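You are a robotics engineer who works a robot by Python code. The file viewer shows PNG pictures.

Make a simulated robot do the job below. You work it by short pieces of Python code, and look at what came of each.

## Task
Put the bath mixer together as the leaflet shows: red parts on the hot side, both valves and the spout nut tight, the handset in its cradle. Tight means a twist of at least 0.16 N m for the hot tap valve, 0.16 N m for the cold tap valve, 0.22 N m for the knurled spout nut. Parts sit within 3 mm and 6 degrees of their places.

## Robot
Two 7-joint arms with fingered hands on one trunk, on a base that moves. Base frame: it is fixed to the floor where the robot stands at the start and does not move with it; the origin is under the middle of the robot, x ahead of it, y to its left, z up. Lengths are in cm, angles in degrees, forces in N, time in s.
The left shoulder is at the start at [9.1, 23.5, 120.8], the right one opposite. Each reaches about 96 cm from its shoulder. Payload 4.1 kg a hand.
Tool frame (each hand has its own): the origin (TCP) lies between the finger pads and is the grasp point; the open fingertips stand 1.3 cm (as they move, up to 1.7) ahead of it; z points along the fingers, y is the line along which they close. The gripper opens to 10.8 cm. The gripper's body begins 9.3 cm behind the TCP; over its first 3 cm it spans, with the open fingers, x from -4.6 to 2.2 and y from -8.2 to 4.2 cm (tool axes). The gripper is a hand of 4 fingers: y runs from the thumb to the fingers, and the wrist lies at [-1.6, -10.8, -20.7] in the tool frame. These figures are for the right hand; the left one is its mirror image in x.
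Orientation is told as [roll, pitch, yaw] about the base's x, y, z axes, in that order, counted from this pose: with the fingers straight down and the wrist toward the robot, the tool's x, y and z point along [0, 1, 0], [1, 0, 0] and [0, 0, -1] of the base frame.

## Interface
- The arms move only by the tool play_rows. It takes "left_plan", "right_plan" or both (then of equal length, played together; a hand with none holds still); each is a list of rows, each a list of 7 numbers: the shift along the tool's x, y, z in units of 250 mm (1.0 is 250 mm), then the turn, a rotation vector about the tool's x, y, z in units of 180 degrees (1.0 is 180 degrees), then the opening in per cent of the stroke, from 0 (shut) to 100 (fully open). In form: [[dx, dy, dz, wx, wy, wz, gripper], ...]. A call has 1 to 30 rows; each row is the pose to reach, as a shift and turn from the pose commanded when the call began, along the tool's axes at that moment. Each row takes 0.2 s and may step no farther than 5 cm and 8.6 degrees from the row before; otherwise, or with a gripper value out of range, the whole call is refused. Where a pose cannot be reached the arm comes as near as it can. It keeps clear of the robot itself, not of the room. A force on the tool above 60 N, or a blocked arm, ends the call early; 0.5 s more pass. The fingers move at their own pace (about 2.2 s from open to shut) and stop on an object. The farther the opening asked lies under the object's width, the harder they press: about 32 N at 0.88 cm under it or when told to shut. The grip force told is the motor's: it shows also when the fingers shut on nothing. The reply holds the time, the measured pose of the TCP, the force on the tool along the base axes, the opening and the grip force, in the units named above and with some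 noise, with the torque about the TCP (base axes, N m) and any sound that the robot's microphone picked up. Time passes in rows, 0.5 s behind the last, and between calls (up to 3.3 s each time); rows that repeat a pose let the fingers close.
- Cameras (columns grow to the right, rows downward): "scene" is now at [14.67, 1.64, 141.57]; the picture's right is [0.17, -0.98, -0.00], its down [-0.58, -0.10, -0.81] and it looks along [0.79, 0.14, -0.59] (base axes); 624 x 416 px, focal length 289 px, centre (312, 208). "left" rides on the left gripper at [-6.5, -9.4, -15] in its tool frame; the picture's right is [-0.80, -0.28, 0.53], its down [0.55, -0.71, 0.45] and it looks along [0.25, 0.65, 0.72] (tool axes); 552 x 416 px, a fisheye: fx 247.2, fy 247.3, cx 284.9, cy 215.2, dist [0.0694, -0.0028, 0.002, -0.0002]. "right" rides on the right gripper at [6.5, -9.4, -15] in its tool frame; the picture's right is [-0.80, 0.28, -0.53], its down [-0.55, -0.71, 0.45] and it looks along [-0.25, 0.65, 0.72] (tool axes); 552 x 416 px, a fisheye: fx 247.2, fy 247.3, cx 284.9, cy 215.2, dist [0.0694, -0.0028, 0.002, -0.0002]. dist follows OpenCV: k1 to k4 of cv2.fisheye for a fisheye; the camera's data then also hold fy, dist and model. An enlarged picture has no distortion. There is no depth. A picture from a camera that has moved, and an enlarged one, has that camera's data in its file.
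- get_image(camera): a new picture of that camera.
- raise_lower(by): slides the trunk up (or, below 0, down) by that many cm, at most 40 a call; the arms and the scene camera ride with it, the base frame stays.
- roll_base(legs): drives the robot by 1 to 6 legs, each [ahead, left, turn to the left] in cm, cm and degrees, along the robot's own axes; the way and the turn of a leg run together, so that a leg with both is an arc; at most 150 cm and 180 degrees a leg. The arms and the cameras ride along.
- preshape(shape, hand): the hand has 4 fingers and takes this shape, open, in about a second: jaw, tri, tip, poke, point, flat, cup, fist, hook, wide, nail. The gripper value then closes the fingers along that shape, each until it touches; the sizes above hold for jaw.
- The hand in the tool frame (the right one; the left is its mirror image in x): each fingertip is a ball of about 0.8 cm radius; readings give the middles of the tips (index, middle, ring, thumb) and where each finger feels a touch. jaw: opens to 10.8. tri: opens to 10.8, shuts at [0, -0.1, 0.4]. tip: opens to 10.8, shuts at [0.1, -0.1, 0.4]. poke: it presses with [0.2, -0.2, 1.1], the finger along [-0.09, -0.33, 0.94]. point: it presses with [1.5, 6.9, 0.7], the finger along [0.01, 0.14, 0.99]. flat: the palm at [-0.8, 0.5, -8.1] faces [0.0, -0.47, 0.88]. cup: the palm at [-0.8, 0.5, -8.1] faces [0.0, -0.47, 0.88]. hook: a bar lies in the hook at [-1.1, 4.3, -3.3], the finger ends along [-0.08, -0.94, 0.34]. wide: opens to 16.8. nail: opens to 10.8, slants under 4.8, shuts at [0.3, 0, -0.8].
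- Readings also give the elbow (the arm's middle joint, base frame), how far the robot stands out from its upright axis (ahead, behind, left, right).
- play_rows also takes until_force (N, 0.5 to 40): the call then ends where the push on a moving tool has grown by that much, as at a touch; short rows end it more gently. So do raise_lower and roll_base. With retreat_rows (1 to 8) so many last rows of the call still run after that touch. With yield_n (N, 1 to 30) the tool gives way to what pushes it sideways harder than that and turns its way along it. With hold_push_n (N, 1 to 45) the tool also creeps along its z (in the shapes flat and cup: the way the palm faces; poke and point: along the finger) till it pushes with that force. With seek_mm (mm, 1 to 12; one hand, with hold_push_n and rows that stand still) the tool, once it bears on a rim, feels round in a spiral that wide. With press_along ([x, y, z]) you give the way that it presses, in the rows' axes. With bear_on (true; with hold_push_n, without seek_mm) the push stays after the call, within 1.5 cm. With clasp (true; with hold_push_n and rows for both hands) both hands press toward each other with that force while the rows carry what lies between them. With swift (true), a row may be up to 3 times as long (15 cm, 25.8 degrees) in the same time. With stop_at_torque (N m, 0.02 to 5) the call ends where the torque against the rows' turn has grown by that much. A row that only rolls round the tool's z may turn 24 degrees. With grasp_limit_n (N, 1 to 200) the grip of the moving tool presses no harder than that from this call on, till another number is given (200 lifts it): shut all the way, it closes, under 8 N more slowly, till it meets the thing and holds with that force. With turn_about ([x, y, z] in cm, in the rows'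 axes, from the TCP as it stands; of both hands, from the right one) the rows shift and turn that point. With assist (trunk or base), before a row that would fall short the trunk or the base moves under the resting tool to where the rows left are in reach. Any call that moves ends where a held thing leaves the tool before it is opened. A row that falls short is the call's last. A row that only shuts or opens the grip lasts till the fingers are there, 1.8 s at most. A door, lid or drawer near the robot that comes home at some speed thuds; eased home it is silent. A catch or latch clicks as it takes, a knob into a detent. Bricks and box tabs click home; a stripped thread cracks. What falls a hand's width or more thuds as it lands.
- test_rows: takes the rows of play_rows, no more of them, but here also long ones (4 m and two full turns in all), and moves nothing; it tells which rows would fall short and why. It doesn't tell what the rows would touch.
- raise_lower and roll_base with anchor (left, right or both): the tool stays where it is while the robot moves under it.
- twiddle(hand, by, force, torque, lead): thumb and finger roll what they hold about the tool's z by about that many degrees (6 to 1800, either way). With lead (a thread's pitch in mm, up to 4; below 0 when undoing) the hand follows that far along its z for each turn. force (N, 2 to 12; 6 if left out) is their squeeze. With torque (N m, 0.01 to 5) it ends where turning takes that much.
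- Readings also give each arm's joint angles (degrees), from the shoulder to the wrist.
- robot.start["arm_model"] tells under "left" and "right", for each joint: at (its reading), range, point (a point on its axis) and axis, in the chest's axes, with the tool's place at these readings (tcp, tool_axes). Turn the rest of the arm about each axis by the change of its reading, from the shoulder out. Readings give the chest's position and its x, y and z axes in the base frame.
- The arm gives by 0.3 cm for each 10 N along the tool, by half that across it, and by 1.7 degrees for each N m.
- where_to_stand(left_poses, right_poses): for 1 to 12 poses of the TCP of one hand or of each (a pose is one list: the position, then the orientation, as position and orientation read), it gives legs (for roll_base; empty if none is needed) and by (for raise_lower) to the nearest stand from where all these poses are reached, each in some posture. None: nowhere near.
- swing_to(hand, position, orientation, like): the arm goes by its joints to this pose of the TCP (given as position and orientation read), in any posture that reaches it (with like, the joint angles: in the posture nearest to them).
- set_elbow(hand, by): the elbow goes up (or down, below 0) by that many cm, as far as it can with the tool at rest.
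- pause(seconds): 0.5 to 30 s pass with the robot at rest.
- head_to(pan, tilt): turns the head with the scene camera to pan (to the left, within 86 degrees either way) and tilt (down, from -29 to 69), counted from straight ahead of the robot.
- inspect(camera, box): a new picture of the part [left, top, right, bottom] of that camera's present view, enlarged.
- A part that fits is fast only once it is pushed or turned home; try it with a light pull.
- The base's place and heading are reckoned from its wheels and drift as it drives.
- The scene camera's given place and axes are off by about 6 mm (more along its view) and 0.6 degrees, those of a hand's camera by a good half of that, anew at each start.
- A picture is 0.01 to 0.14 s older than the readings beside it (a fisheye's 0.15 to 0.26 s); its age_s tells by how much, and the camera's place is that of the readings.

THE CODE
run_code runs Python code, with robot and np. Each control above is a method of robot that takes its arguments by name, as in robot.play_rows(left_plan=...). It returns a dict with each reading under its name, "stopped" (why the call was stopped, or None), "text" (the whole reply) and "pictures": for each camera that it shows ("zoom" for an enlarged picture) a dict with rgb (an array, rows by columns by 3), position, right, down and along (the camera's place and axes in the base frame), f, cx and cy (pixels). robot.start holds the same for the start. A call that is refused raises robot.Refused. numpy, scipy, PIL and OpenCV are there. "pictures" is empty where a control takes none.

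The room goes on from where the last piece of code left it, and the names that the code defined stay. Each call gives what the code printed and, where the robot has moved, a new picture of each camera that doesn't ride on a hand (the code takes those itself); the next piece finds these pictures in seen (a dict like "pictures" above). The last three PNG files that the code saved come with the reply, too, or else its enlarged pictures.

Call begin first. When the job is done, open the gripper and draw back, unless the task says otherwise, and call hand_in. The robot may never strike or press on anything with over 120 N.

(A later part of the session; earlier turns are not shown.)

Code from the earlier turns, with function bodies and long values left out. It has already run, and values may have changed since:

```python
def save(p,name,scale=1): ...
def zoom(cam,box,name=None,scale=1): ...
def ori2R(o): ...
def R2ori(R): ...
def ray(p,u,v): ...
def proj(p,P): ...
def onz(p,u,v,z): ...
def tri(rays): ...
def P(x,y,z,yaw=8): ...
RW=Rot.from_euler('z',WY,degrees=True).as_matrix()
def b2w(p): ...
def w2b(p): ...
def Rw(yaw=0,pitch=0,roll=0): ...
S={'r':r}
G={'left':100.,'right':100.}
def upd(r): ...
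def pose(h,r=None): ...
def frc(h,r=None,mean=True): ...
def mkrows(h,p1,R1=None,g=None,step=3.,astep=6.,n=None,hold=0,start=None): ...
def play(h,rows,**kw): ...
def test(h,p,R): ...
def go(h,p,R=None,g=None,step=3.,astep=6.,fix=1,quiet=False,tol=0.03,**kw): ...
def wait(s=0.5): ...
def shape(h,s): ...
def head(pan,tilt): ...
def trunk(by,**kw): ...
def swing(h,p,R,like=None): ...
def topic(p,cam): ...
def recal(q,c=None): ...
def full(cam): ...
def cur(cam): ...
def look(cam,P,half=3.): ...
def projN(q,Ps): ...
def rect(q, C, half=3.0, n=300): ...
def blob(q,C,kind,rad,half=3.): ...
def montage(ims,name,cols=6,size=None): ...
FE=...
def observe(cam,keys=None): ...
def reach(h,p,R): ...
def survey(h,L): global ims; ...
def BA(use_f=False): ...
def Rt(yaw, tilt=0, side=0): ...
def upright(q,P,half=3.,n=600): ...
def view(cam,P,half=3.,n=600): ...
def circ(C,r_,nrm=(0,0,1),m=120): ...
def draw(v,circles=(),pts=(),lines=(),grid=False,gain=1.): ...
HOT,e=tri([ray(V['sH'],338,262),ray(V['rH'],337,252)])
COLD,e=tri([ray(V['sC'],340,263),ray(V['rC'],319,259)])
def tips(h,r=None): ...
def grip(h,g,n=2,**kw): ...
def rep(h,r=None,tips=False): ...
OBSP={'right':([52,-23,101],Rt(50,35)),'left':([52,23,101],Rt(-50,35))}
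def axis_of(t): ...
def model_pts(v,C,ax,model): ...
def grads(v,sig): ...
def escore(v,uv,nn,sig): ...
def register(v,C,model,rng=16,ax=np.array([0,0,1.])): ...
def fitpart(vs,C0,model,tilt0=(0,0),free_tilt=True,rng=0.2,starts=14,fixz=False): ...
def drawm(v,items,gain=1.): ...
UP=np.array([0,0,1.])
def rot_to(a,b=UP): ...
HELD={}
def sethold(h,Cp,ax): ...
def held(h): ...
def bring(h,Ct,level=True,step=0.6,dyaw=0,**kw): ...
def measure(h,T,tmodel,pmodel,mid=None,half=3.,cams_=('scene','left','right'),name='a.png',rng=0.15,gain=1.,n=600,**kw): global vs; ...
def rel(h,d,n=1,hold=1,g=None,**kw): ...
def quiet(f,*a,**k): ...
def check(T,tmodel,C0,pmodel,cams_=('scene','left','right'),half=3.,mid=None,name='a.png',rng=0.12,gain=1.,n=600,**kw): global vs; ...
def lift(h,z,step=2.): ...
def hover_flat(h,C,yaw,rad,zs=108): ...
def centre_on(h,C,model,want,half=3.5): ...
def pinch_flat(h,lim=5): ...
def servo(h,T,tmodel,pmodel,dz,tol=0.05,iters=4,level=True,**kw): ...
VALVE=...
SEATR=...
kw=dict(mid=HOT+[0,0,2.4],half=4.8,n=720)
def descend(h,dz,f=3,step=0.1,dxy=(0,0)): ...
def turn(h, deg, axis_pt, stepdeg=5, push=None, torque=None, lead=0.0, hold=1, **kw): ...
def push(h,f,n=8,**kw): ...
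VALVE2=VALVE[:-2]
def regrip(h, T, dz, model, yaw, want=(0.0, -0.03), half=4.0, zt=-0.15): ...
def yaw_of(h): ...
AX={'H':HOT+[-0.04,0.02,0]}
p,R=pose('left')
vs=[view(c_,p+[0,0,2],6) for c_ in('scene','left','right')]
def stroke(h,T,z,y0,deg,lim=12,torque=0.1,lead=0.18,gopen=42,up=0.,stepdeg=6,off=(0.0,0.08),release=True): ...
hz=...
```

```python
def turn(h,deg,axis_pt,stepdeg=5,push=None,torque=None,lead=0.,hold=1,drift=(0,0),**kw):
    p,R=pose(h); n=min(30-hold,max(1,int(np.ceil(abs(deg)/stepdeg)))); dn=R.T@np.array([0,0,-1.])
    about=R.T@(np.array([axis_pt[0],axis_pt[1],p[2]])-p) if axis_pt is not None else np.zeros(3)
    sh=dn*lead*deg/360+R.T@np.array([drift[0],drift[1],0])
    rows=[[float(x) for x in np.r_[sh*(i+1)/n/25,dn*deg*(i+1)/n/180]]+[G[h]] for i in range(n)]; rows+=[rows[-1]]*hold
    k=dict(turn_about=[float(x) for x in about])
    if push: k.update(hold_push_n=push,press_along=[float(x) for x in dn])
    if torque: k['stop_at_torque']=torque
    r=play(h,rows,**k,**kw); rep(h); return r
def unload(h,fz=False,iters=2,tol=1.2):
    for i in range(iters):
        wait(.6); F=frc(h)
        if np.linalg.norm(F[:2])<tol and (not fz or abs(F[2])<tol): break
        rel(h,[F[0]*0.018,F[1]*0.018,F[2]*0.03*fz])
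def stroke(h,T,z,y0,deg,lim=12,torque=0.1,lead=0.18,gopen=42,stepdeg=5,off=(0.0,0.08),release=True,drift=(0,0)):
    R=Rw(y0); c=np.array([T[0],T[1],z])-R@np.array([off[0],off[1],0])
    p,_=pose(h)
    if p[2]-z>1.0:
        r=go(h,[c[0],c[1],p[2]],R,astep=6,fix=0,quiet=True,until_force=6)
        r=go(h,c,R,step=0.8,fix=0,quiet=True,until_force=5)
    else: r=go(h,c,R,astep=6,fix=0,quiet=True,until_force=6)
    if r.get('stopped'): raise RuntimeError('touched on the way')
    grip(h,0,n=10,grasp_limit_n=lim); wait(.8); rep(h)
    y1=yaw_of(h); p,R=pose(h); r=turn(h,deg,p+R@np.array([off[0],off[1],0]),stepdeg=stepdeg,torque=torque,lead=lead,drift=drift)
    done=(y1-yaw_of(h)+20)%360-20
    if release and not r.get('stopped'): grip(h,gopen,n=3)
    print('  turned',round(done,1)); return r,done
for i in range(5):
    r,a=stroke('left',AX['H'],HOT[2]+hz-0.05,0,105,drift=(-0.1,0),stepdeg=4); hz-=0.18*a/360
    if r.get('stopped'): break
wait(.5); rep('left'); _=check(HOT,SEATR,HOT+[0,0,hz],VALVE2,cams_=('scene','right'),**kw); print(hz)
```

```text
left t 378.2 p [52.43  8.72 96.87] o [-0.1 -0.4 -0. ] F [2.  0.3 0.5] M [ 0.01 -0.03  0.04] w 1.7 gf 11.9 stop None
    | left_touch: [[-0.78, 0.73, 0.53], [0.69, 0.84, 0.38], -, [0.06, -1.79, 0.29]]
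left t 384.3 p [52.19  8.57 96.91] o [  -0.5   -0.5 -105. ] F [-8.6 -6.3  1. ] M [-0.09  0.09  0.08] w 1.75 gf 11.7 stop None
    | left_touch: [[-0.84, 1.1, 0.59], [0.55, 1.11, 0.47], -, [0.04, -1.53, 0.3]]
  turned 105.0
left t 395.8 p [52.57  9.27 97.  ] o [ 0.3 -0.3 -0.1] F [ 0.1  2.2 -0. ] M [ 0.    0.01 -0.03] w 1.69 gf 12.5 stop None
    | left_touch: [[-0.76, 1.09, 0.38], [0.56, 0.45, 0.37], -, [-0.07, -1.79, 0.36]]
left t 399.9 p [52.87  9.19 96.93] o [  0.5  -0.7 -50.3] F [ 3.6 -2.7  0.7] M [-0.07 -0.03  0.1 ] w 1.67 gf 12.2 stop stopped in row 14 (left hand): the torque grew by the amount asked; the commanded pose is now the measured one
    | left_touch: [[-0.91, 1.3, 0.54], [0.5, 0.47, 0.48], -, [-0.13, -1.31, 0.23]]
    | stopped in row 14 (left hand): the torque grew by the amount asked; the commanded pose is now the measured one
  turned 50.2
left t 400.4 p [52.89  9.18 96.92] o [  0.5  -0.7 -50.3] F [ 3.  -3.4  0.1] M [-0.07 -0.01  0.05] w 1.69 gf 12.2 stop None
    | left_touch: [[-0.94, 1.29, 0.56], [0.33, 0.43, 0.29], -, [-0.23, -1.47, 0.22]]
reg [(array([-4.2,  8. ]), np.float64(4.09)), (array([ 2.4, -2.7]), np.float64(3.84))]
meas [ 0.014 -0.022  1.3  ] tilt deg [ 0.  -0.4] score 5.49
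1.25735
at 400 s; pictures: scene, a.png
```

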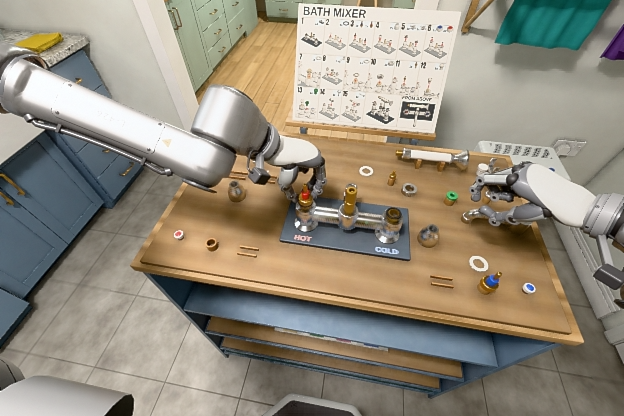

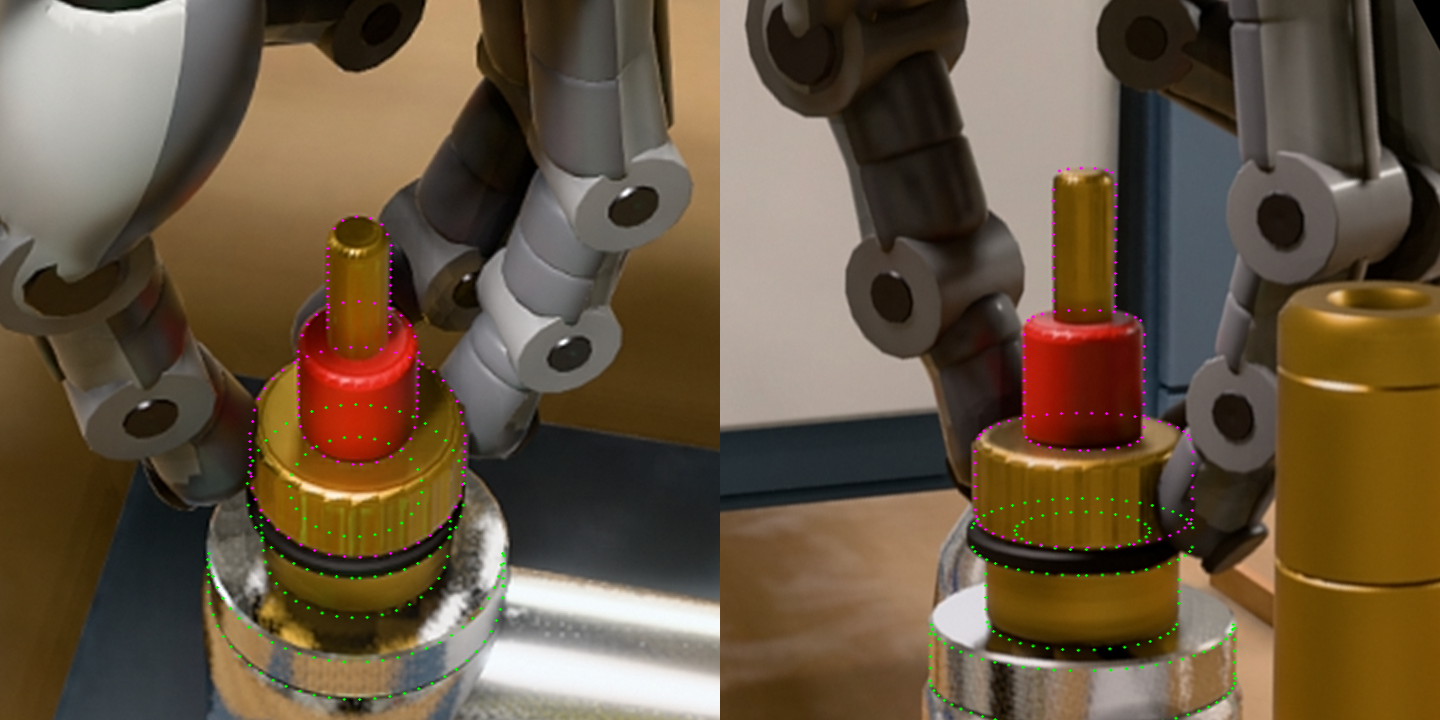

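```python
grip('left',42,n=3); rep('left'); wait(1); rep('left')
rel('left',[0,0,0.1]); wait(.5); rep('left')
for T in(HOT,COLD):
    vs=[view(c_,T,3) for c_ in('scene','right')]
    print([register(v,T,SEATR[2:]) for v in vs if v is not None])
z=look('scene',[48,0,88],11); save(z,'b.png',1.6)
for k in('cR','cB','wR','wB'):
    z=look('scene',FE[k][2],4); res,im=blob(z,FE[k][2],FE[k][0],FE[k][1]); print(k,None if res is None else (res[0]-FE[k][2]).round(2))
```

```text
left t 402.6 p [52.88  9.2  96.95] o [  0.5  -0.6 -50.3] F [ 0.7 -0.8 -0. ] M [-0.01  0.03  0.04] w 4.74 gf 0.1 stop None
left t 403.6 p [52.88  9.2  96.95] o [  0.5  -0.6 -50.3] F [-0.   0.2  0.2] M [-0.01  0.01  0.  ] w 4.74 gf 0.0 stop None
left t 404.7 p [52.85  9.16 97.15] o [  0.5  -0.6 -50.3] F [0.1 0.1 0. ] M [-0.01  0.05 -0.02] w 4.74 gf 0.1 stop None
[(array([-0.4,  3.2]), np.float64(4.02)), (array([ 3.5, -5.9]), np.float64(4.79))]
[(array([-1.7,  2.4]), np.float64(3.92)), (array([ 2.3, -8.5]), np.float64(4.61))]
cR [-0.02 -0.01  0.  ]
cB [-0.   -0.01  0.  ]
wR [-0.   -0.02  0.  ]
wB [-0.01  0.01  0.  ]
at 405 s; pictures: scene, b.png
```

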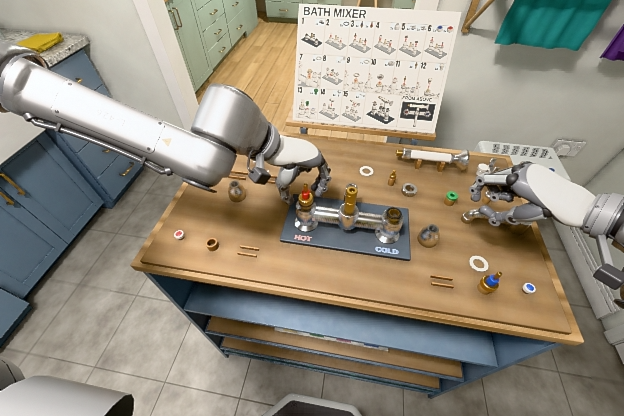

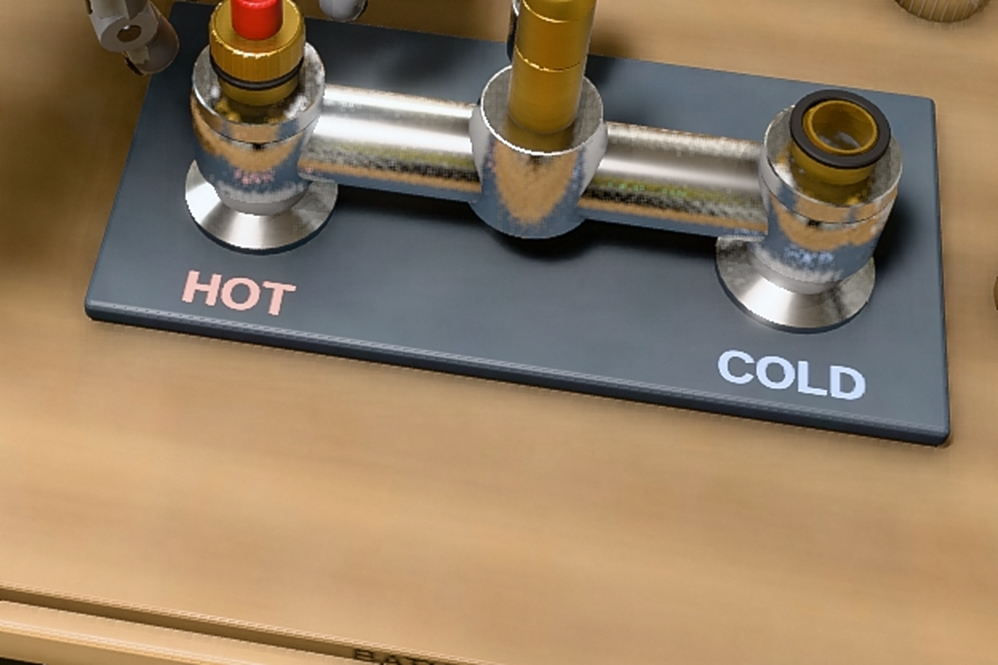

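```python
def meanM(h,n=6):
    Ms=[]
    for i in range(n):
        r=wait(.5); Ms.append(RW.T@np.array(r[h+'_moment']))
    return np.mean(Ms,0)
def stroke(h,C,model,y0,deg,zt=-0.08,lim=12,torque=0.1,lead=0.18,gopen=42,stepdeg=4,off=(0.0,0.1),release=True,chunk=35,half=4.):
    R=Rw(y0); c=np.array([C[0],C[1],C[2]+zt])-R@np.array([off[0],off[1],0])
    p,_=pose(h)
    r=go(h,[c[0],c[1],max(p[2],c[2])],R,astep=6,fix=1,tol=0.1,quiet=True,until_force=6)
    if r.get('stopped'): raise RuntimeError('touched on the way')
    if p[2]-c[2]>0.15: r=go(h,c,R,step=0.8,fix=0,quiet=True,until_force=5)
    if r.get('stopped'): raise RuntimeError('touched on the way')
    wait(.5); d,im=centre_on(h,np.array(C),model,off,half=half)
    if np.linalg.norm(d)>0.06: rel(h,d)
    grip(h,0,n=10,grasp_limit_n=lim); unload(h); rep(h)
    y1=yaw_of(h); k=int(np.ceil(deg/chunk))
    for i in range(k):
        p,R=pose(h); r=quiet(turn,h,deg/k,p+R@np.array([off[0],off[1],0]),stepdeg=stepdeg,torque=torque,lead=lead); 
        print('   F',frc(h).round(1),'Mz',r[h+'_moment'][2],'yaw',yaw_of(h).round(1),r.get('stopped'),r.get('sound',''))
        if r.get('stopped') or abs(r[h+'_moment'][2])>torque*1.2: r=dict(r,stopped='torque'); break
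        if i<k-1: unload(h,iters=1,tol=1.5)
    done=(y1-yaw_of(h)+20)%360-20
    if release and not r.get('stopped'): grip(h,gopen,n=3); wait(.5)
    print('  turned',round(done,1)); return r,done
hz=1.28
for i in range(5):
    r,a=stroke('left',HOT+[0,0,hz],VALVE2,-10,105,zt=-0.05); hz-=0.18*a/360
    if r.get('stopped'): break
print(meanM('left')); rep('left'); _=check(HOT,SEATR,HOT+[0,0,hz],VALVE2,cams_=('scene','right'),**kw); print(hz)
```

```text
in tool [0.29 0.   0.05] score 5.77 world [52.12  8.74 97.11]
left t 412.6 p [52.17  8.81 96.92] o [ 0.2  0.  -9.7] F [0.3 0.3 0.2] M [-0.02 -0.02  0.  ] w 2.4 gf 8.7 stop None
    | left_touch: [[-0.86, 1.3, 0.39], [0.55, 1.2, 0.27], -, [0.09, -1.42, 0.18]]
   F [1.9 0.5 0.1] Mz 0.12 yaw -25.8 stopped in row 5 (left hand): the torque grew by the amount asked; the commanded pose is now the measured one 
  turned 16.1
[-0.006 -0.007  0.097]
left t 417.8 p [52.18  8.98 97.02] o [  0.2   0.  -25.8] F [ 1.9 -0.  -0.4] M [0.01 0.01 0.1 ] w 2.19 gf 12.6 stop None
    | left_touch: [[-0.73, 1.3, 0.38], [0.57, 1.13, 0.25], -, [0.06, -1.41, 0.34]]
reg [(array([-4.1,  9.1]), np.float64(3.65)), (array([ 3.3, -3.1]), np.float64(3.85))]
meas [ 0.003 -0.025  1.286] tilt deg [-0.1 -0.4] score 5.02
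1.27195
at 418 s; pictures: scene, a.png
```

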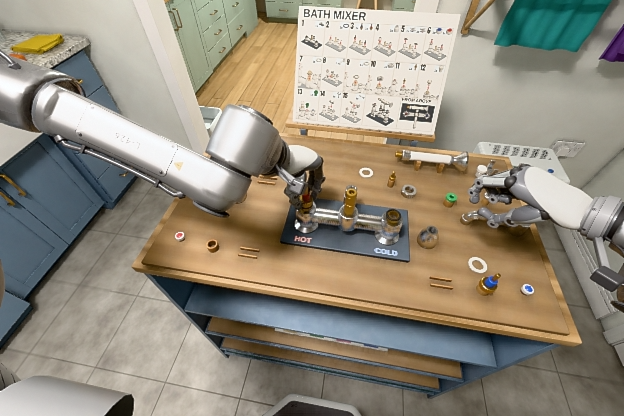

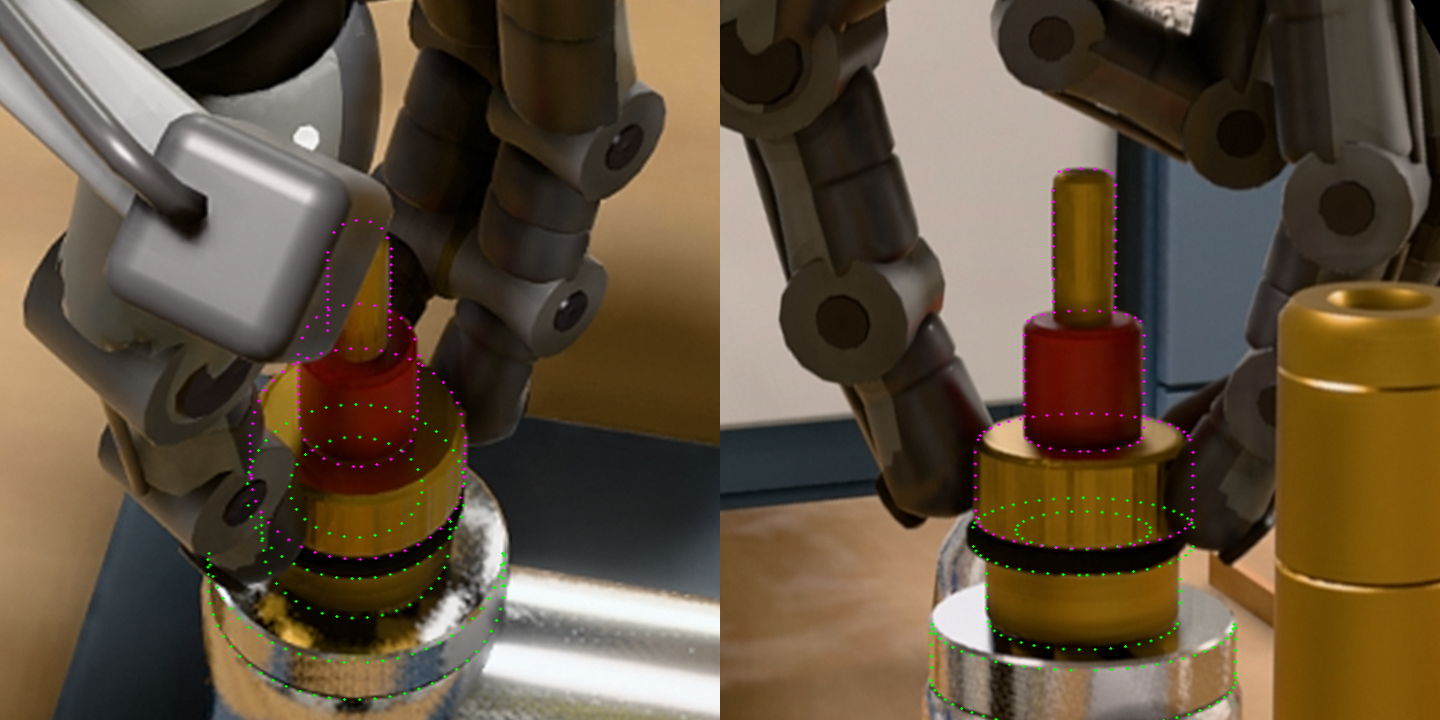

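```python
def tighten(h,goal,off=(0.0,0.1),stepd=5,maxn=12):
    for i in range(maxn):
        p,R=pose(h); r=quiet(turn,h,stepd,p+R@np.array([off[0],off[1],0]),stepdeg=1.5,lead=0.1)
        snd=[l for l in r['text'].split('\n') if 'sound' in l or 'heard' in l]
        M=meanM(h,4); print('yaw',yaw_of(h).round(1),'Mz',M[2].round(3),'F',frc(h).round(1),'w',S['r'][h+'_grip_width'],S['r'][h+'_grip_force'],r.get('stopped'),snd)
        if M[2]>=goal or snd: break
        if np.linalg.norm(frc(h)[:2])>3: unload(h,iters=1)
    rep(h)
grip('left',0,n=4,grasp_limit_n=18)
tighten('left',0.23,maxn=9)
_=check(HOT,SEATR,HOT+[0,0,hz],VALVE2,cams_=('scene','right'),**kw)
```

```text
yaw -30.6 Mz 0.158 F [3.  0.1 0. ] w 2.12 18.5 None []
yaw -35.4 Mz 0.178 F [ 2.4  0.2 -1. ] w 2.11 18.0 None []
yaw -40.5 Mz 0.23 F [ 3.2 -0.3 -1.1] w 2.11 18.0 None []
yaw -45.9 Mz 0.112 F [ 3.   0.3 -0.3] w 2.09 18.7 None []
yaw -50.8 Mz 0.182 F [ 4.2  2.9 -0.1] w 2.08 18.1 None []
yaw -55.8 Mz 0.22 F [ 3.8 -0.2 -2.2] w 2.1 18.0 None []
yaw -60.9 Mz 0.12 F [ 6.2  2.3 -0.5] w 1.97 18.4 None []
yaw -65.7 Mz 0.182 F [ 5.4 -0.4 -0. ] w 1.83 17.9 None []
yaw -70.5 Mz 0.202 F [ 5.5 -0.1  0.1] w 1.76 18.2 None []
left t 462.3 p [52.82  8.92 97.09] o [  0.2  -0.2 -70.7] F [3.2 0.6 0.1] M [ 0.03 -0.04  0.18] w 1.76 gf 18.0 stop None
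    | left_touch: [[-1.06, 1.43, 0.41], [0.29, 0.71, 0.31], -, [-0.19, -1.35, 0.25]]
reg [(array([-2. ,  5.4]), np.float64(3.85)), (array([-5.4, -0.2]), np.float64(3.74))]
meas [-0.021  0.01   1.2  ] tilt deg [ 0.3 -0.5] score 4.67
at 462 s; pictures: scene, a.png
```

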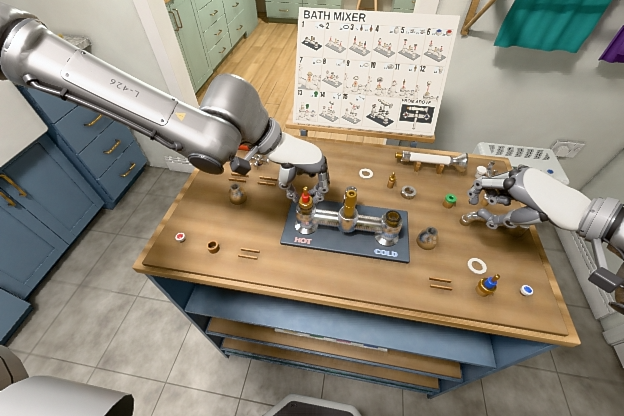

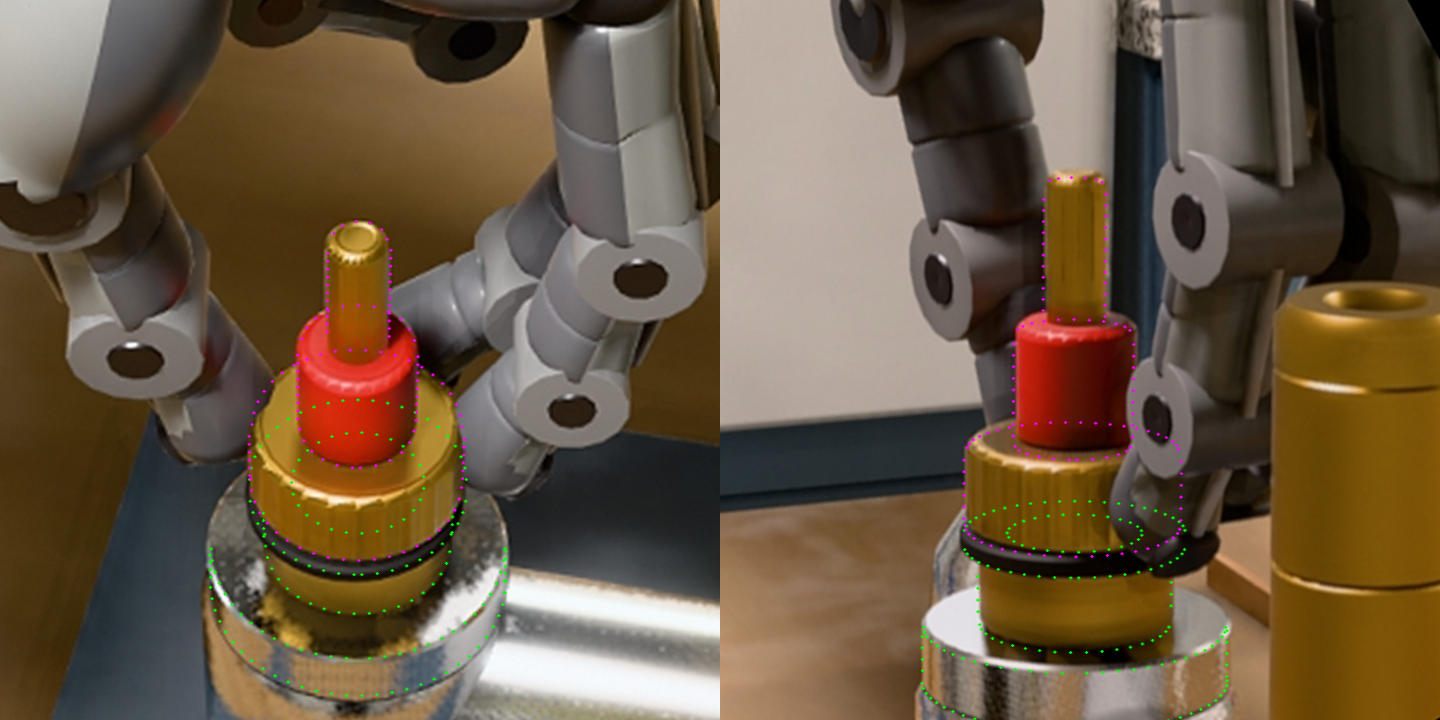

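```python
grip('left',42,n=3); wait(.5); print(meanM('left',4))
go('left',[HOT[0],HOT[1],pose('left')[0][2]],Rw(-50),fix=0,quiet=True); lift('left',104)
go('right',[50,-14,97.5],Rt(50,45),fix=0) if False else None
wait(.5)
vs=[view(c_,HOT+[0,0,0.3],2.2) for c_ in('scene','right')]
montage([draw(v,gain=1.6) for v in vs],'b.png')
_=check(HOT,SEATR,HOT+[0,0,hz],VALVE2,cams_=('scene','right'),**kw)
```

```text
[-0.004  0.006 -0.005]
reg [(array([-4.6, 12.2]), np.float64(4.06)), (array([-9., -2.]), np.float64(3.83))]
meas [ 0.053 -0.014  1.268] tilt deg [ 0.4 -0.7] score 5.62
at 471 s; pictures: scene, b.png, a.png
```

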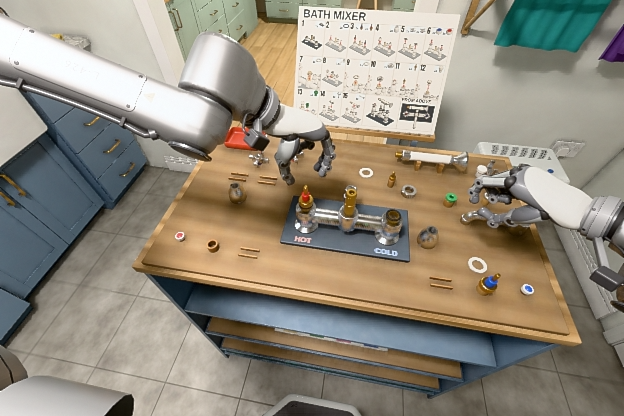

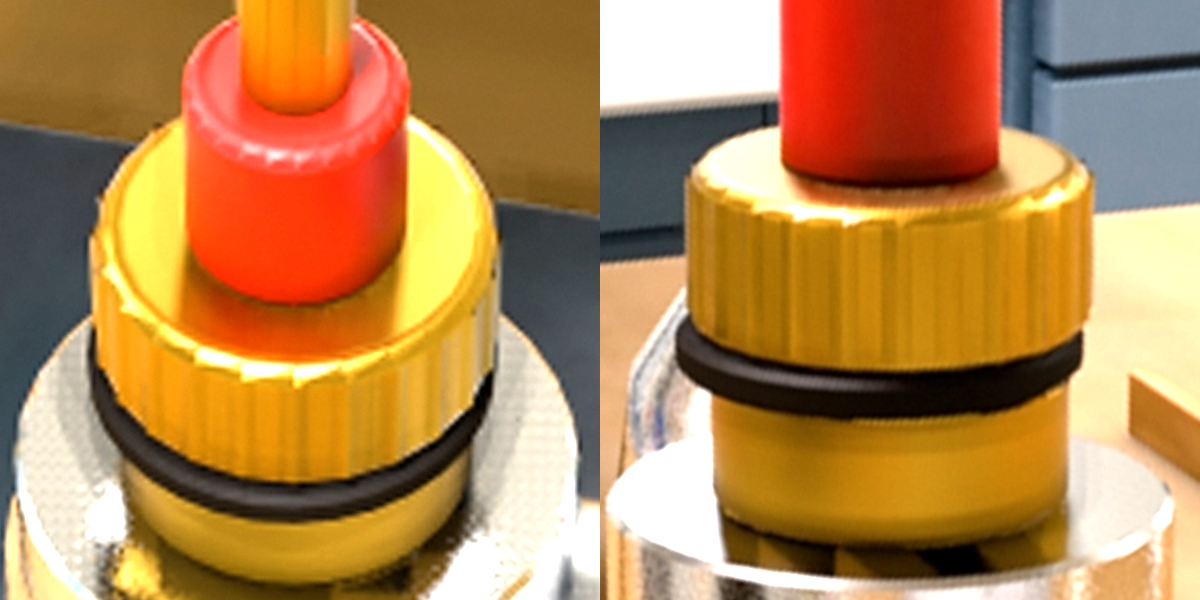

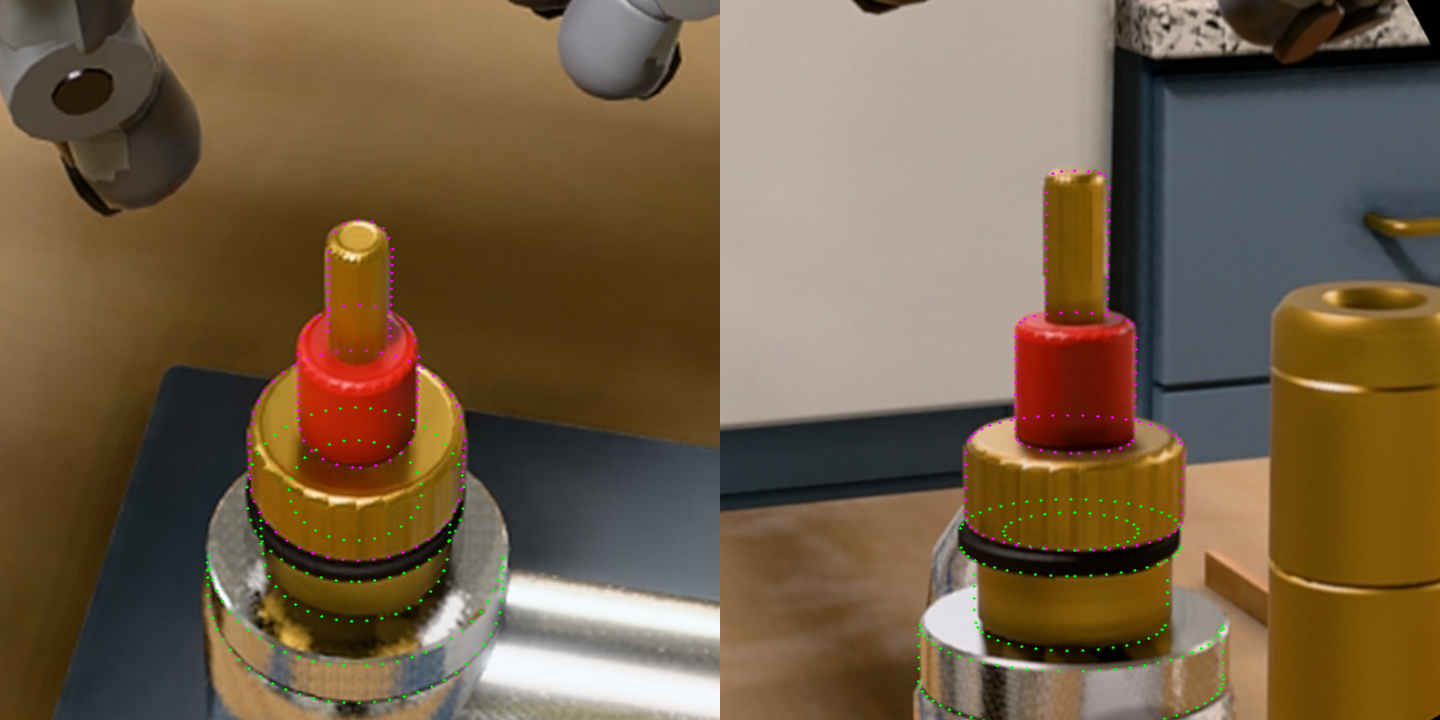

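```python
def grab_axis(h,C,model,y0,zt=-0.05,lim=12,off=(0.0,0.1),half=4.):
    R=Rw(y0); c=np.array([C[0],C[1],C[2]+zt])-R@np.array([off[0],off[1],0]); p,_=pose(h)
    r=go(h,[c[0],c[1],max(p[2],c[2])],R,astep=6,fix=1,tol=0.1,quiet=True,until_force=6)
    if r.get('stopped'): raise RuntimeError('touched on the way')
    if p[2]-c[2]>0.15: r=go(h,c,R,step=0.8,fix=1,tol=0.1,quiet=True,until_force=5)
    if r.get('stopped'): raise RuntimeError('touched on the way')
    for i in range(2):
        wait(.5); d,im=centre_on(h,np.array(C),model,off,half=half)
        if np.linalg.norm(d)<0.08: break
        rel(h,d)
    grip(h,0,n=10,grasp_limit_n=lim); wait(1); unload(h); rep(h); return im
grab_axis('left',HOT+[0,0,1.26],VALVE2,-55,zt=0.0,lim=25)
ims=[view('scene',HOT+[0,0,0.8],2.,400)['rgb']]; print(meanM('left',4))
for i in range(7):
    p,R=pose('left'); r=quiet(turn,'left',3.5,p+R@np.array([0,0.1,0]),stepdeg=1.2); M=meanM('left',6)
    print(yaw_of('left').round(1),M.round(3),frc('left').round(1),S['r']['left_grip_force'],r.get('sound'))
    ims.append(view('scene',HOT+[0,0,0.8],2.,400)['rgb'])
    if M[2]>0.255: break
montage(ims,'a.png',cols=4,size=(330,330)); print(r.keys())
```

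```text
in tool [-0.09 -0.18 -0.11] score 5.16 world [52.07  8.77 97.09]
in tool [-0.08  0.19  0.01] score 5.1 world [52.09  8.74 97.09]
left t 482.9 p [51.93  8.91 97.03] o [ -0.1   0.1 -55.3] F [-0.5 -0.8  0.4] M [-0.03 -0.02 -0.1 ] w 1.91 gf 25.1 stop None
    | left_touch: [[-0.68, 1.37, 0.35], [0.7, 1.39, 0.46], -, [0.02, -1.24, 0.25]]
[-0.03  -0.01  -0.073]
-58.3 [-0.049 -0.032  0.088] [ 0.7 -1.1 -0. ] 25.2 None
-61.7 [-0.066 -0.053  0.202] [ 1.9 -0.1  0.1] 24.6 None
-65.1 [-0.062 -0.047  0.247] [ 0.2 -1.2  1.2] 25.1 None
-68.7 [-0.035 -0.028  0.228] [-1.  -1.5 -0. ] 25.4 None
-72.0 [-0.032 -0.022  0.275] [-1.7 -2.3 -0. ] 23.9 None
dict_keys(['stopped', 'text', 'time_s', 'left_position', 'left_orientation', 'left_force', 'left_moment', 'left_grip_width', 'left_grip_force', 'left_shape', 'left_fingertips', 'left_touch', 'left_joint angles', 'left_elbow', 'right_position', 'right_orientation', 'right_force', 'right_moment', 'right_grip_width', 'right_grip_force', 'right_shape', 'right_fingertips', 'right_joint angles', 'right_elbow', "left joints allow a turn about the tool's z of", 'trunk travel left (down, up)', 'robot x, y, heading', 'stands out', 'chest position', 'chest axes', 'head pan, tilt', 'pictures'])
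at 507 s; pictures: scene, a.png
```

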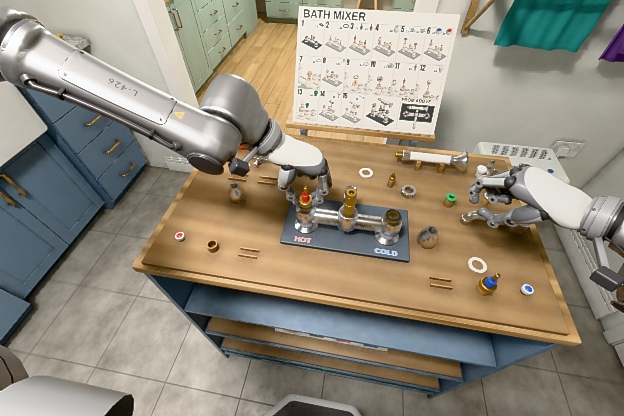

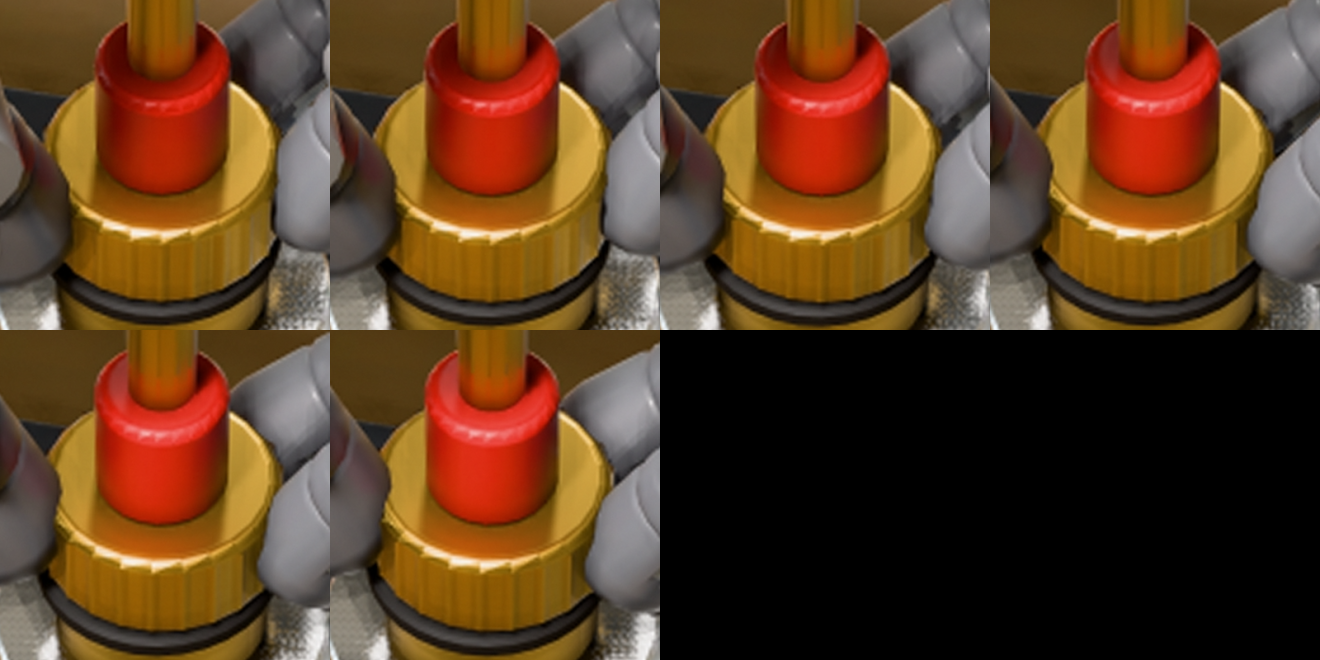

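```python
grip('left',42,n=3); wait(.5); lift('left',106); grip('left',10)
def park(h,z=107):
    if pose(h)[0][2]<z-1: lift(h,z)
    p,R=OBSP[h]; go(h,[p[0],p[1],z],R,fix=0,quiet=True); go(h,p,R,fix=0,quiet=True)
park('left')
lift('right',108); shape('right','tri'); grip('right',46)
VB=np.array([42.8,-28.4,89.9]); go('right',[45,-28.4,102],Rw(60),fix=0)
head(-15,52); wait(.5)
vs=[view(c_,VB+[0,0,.5],4.5) for c_ in('scene','right')]
VB,a1,f=fitpart(vs,VB,VALVE2,free_tilt=False,fixz=True,rng=0.4); print(VB,f)
montage([drawm(v,[(VB,UP,VALVE2)]) for v in vs],'b.png',cols=2)
for y in(40,60,70): print(y,reach('right',[VB[0],VB[1],89.8],Rw(y)))
```

```text
right t 521.9 p [ 45.08 -28.42 102.14] o [-0.1  0.1 59.9] F [ 0.7 -0.4  0.1] M [ 0.01 -0.    0.01] w 4.99 gf 0.0 stop None
[ 42.752 -28.327  89.9  ] 4.593232929204934
UNREACH right [ 42.8 -28.3  89.8] right hand would fall short: row 1, 2 (row 1: joint 4 at its end (1 is at the shoulder); short by 2.6 cm and 4.0 degrees; another posture of the arm reaches the last pose; with assist the robot looks for a place from which the rows are in reach)
right fingertips at the last pose, as now bent (base frame): [[72.0, -19.3, 89.3], [
40 False
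60 True
70 True
at 524 s; pictures: scene, b.png
```

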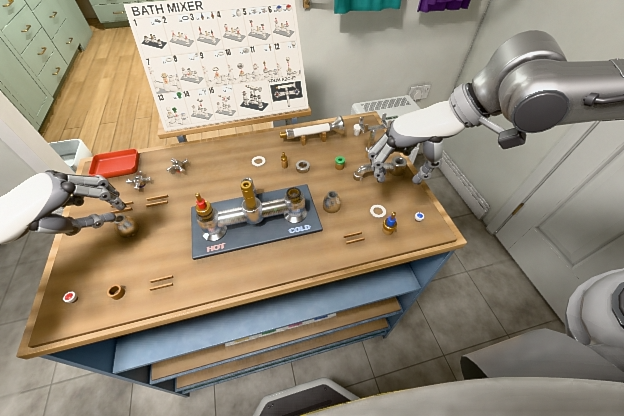

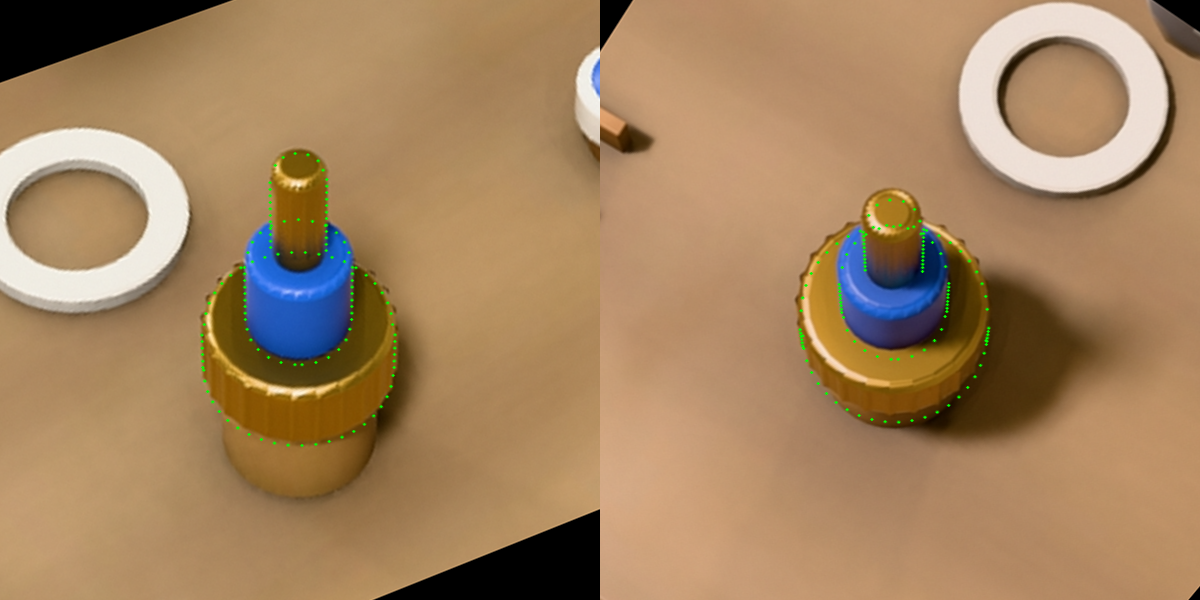

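```python
VB=np.array([42.88,-28.32,89.93]); COLD=np.array([51.9,-9.39,95.85])
im=grab_axis('right',VB,VALVE2,78,zt=-0.1,lim=9,half=4.5); rep('right',tips=True)
sethold('right',VB,UP)
rel('right',[0,0,3.5],n=10,until_force=6); wait(.5); rep('right',tips=True)
Cp,ax=held('right'); vs=[view(c_,Cp+[0,0,0.3],4.5) for c_ in('scene','right')]
C1,a1,f=fitpart(vs,Cp,VALVE,rng=0.2); print(C1-Cp,a1,f); sethold('right',C1,a1); print(HELD['right'])
montage([im]+[drawm(v,[(C1,a1,VALVE)]) for v in vs],'b.png',cols=3,size=(420,420))
```

```text
in tool [0.29 0.28 0.09] score 4.96 world [ 42.79 -28.12  89.93]
in tool [-0.09  0.12  0.14] score 5.07 world [ 42.77 -28.15  89.93]
right t 538.6 p [ 42.67 -28.25  90.06] o [-0.1 -0.1 78.1] F [0.3 0.1 0.2] M [ 0.06 -0.03 -0.02] w 2.19 gf 6.2 stop None
    | right_touch: [[0.74, 1.21, 0.36], [-0.67, 1.16, 0.35], -, [-0.06, -1.51, 0.34]]
right t 538.6 p [ 42.67 -28.25  90.06] o [-0.1 -0.1 78.1] F [0.3 0.1 0.2] M [ 0.06 -0.03 -0.02] w 2.19 gf 6.2 stop None
    | right_touch: [[0.74, 1.21, 0.36], [-0.67, 1.16, 0.35], -, [-0.06, -1.51, 0.34]]
    tips [[1.04, 1.73, 0.36], [-0.9, 1.68, 0.38], [-2.73, -0.51, -7.04], [-0.05, -2.08, 0.24]] q [48.3, 92.0, -69.6, 138.3, 94.6, -34.8, -29.2]
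right t 541.8 p [ 42.82 -28.18  93.52] o [-0.1 -0.1 78.1] F [ 0.3  0.2 -1. ] M [ 0.    0.02 -0.01] w 2.02 gf 9.1 stop None
    | right_touch: [[0.81, 1.26, 0.5], [-0.7, 1.04, 0.36], -, [-0.1, -1.53, 0.31]]
    tips [[1.0, 1.54, 0.47], [-0.93, 1.61, 0.39], [-2.73, -0.51, -7.04], [-0.05, -2.08, 0.24]] q [51.2, 94.6, -66.6, 139.8, 100.6, -37.5, -29.9]
[-0.355  0.025  0.207] [-0.002  0.007  1.   ] 4.505899810327241
(array([ 0.128, -0.077, -0.077]), array([ 0.002,  0.008, -1.   ]))
at 542 s; pictures: scene, b.png
```

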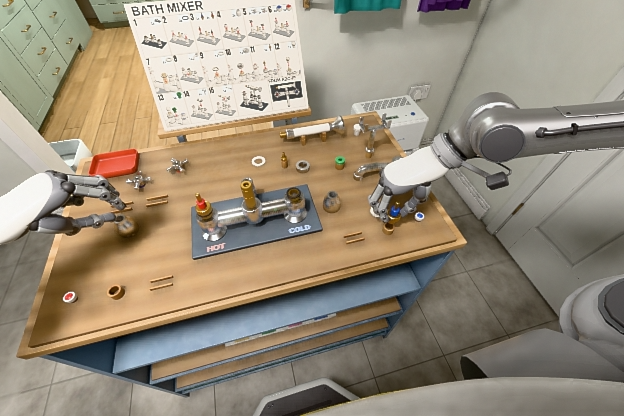

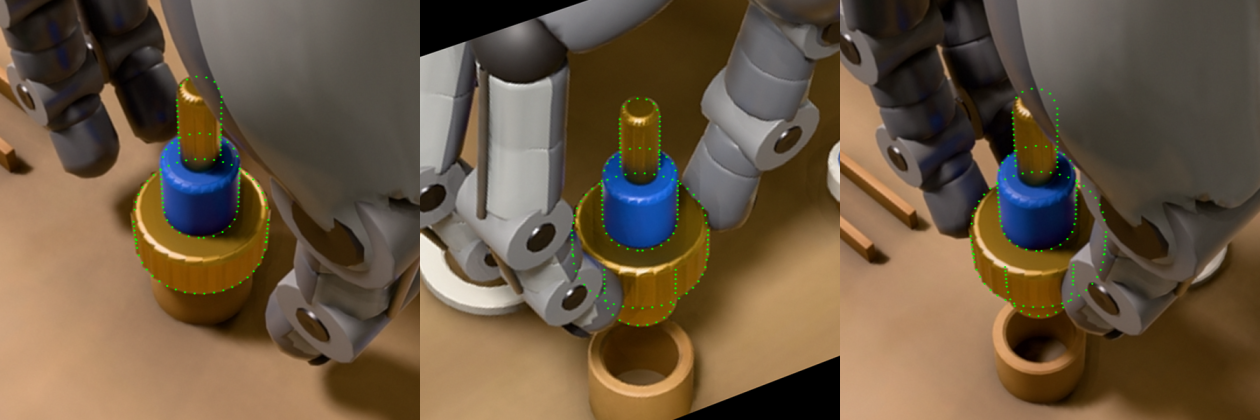

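```python
R=Rw(85)
go('right',[47,-26,101],R,step=1.5,fix=0,quiet=True)
go('right',[COLD[0],COLD[1],101],R,step=2,fix=0,quiet=True)
bring('right',COLD+[0,0,3.5]); head(-10,50); wait(.5)
kw=dict(mid=COLD+[0,0,2.4],half=4.8,n=720)
_=measure('right',COLD,SEATR,VALVE,rng=0.25,**kw)
ok=servo('right',COLD,SEATR,VALVE,2.95,tol=0.07,iters=3,**kw); print(ok)
```

```text
right t 548.0 p [52.03 -9.26 99.3 ] o [ 0.1 -0.6 85.3] F [ 0.   0.3 -0.3] M [ 0.02 -0.    0.02] w 1.97 gf 9.4 stop None
    | right_touch: [[0.82, 1.18, 0.51], [-0.74, 1.07, 0.44], -, [-0.15, -1.46, 0.28]]
reg [(array([-5.5,  4.1]), np.float64(4.55)), (array([-15.,   0.]), np.float64(4.94)), (array([-7.6, -1.4]), np.float64(3.93))]
pred [-0.008  0.054  3.546] meas [ 0.164 -0.093  3.463] tilt deg [0.3 0.9] score 3.83
reg [(array([-6. ,  3.1]), np.float64(4.27)), (array([-15. ,   0.5]), np.float64(4.43)), (array([-8.8, -3.2]), np.float64(3.7))]
pred [0.039 0.009 2.923] meas [-0.126  0.065  2.97 ] tilt deg [-0.9 -1. ] score 3.66
reg [(array([-6.4,  3. ]), np.float64(4.49)), (array([-16.,   1.]), np.float64(4.47)), (array([-3.7, -9.3]), np.float64(3.6))]
pred [-0.02   0.029  2.954] meas [ 0.084 -0.068  2.943] tilt deg [0.7 1.1] score 3.8
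reg [(array([-5.9,  3.2]), np.float64(4.36)), (array([-14.9,  -0.1]), np.float64(4.4)), (array([-9.8,  0.9]), np.float64(3.75))]
pred [ 0.025 -0.049  2.918] meas [-0.059 -0.026  2.974] tilt deg [-0.8 -1. ] score 3.62
True
at 553 s; pictures: scene, a.png
```

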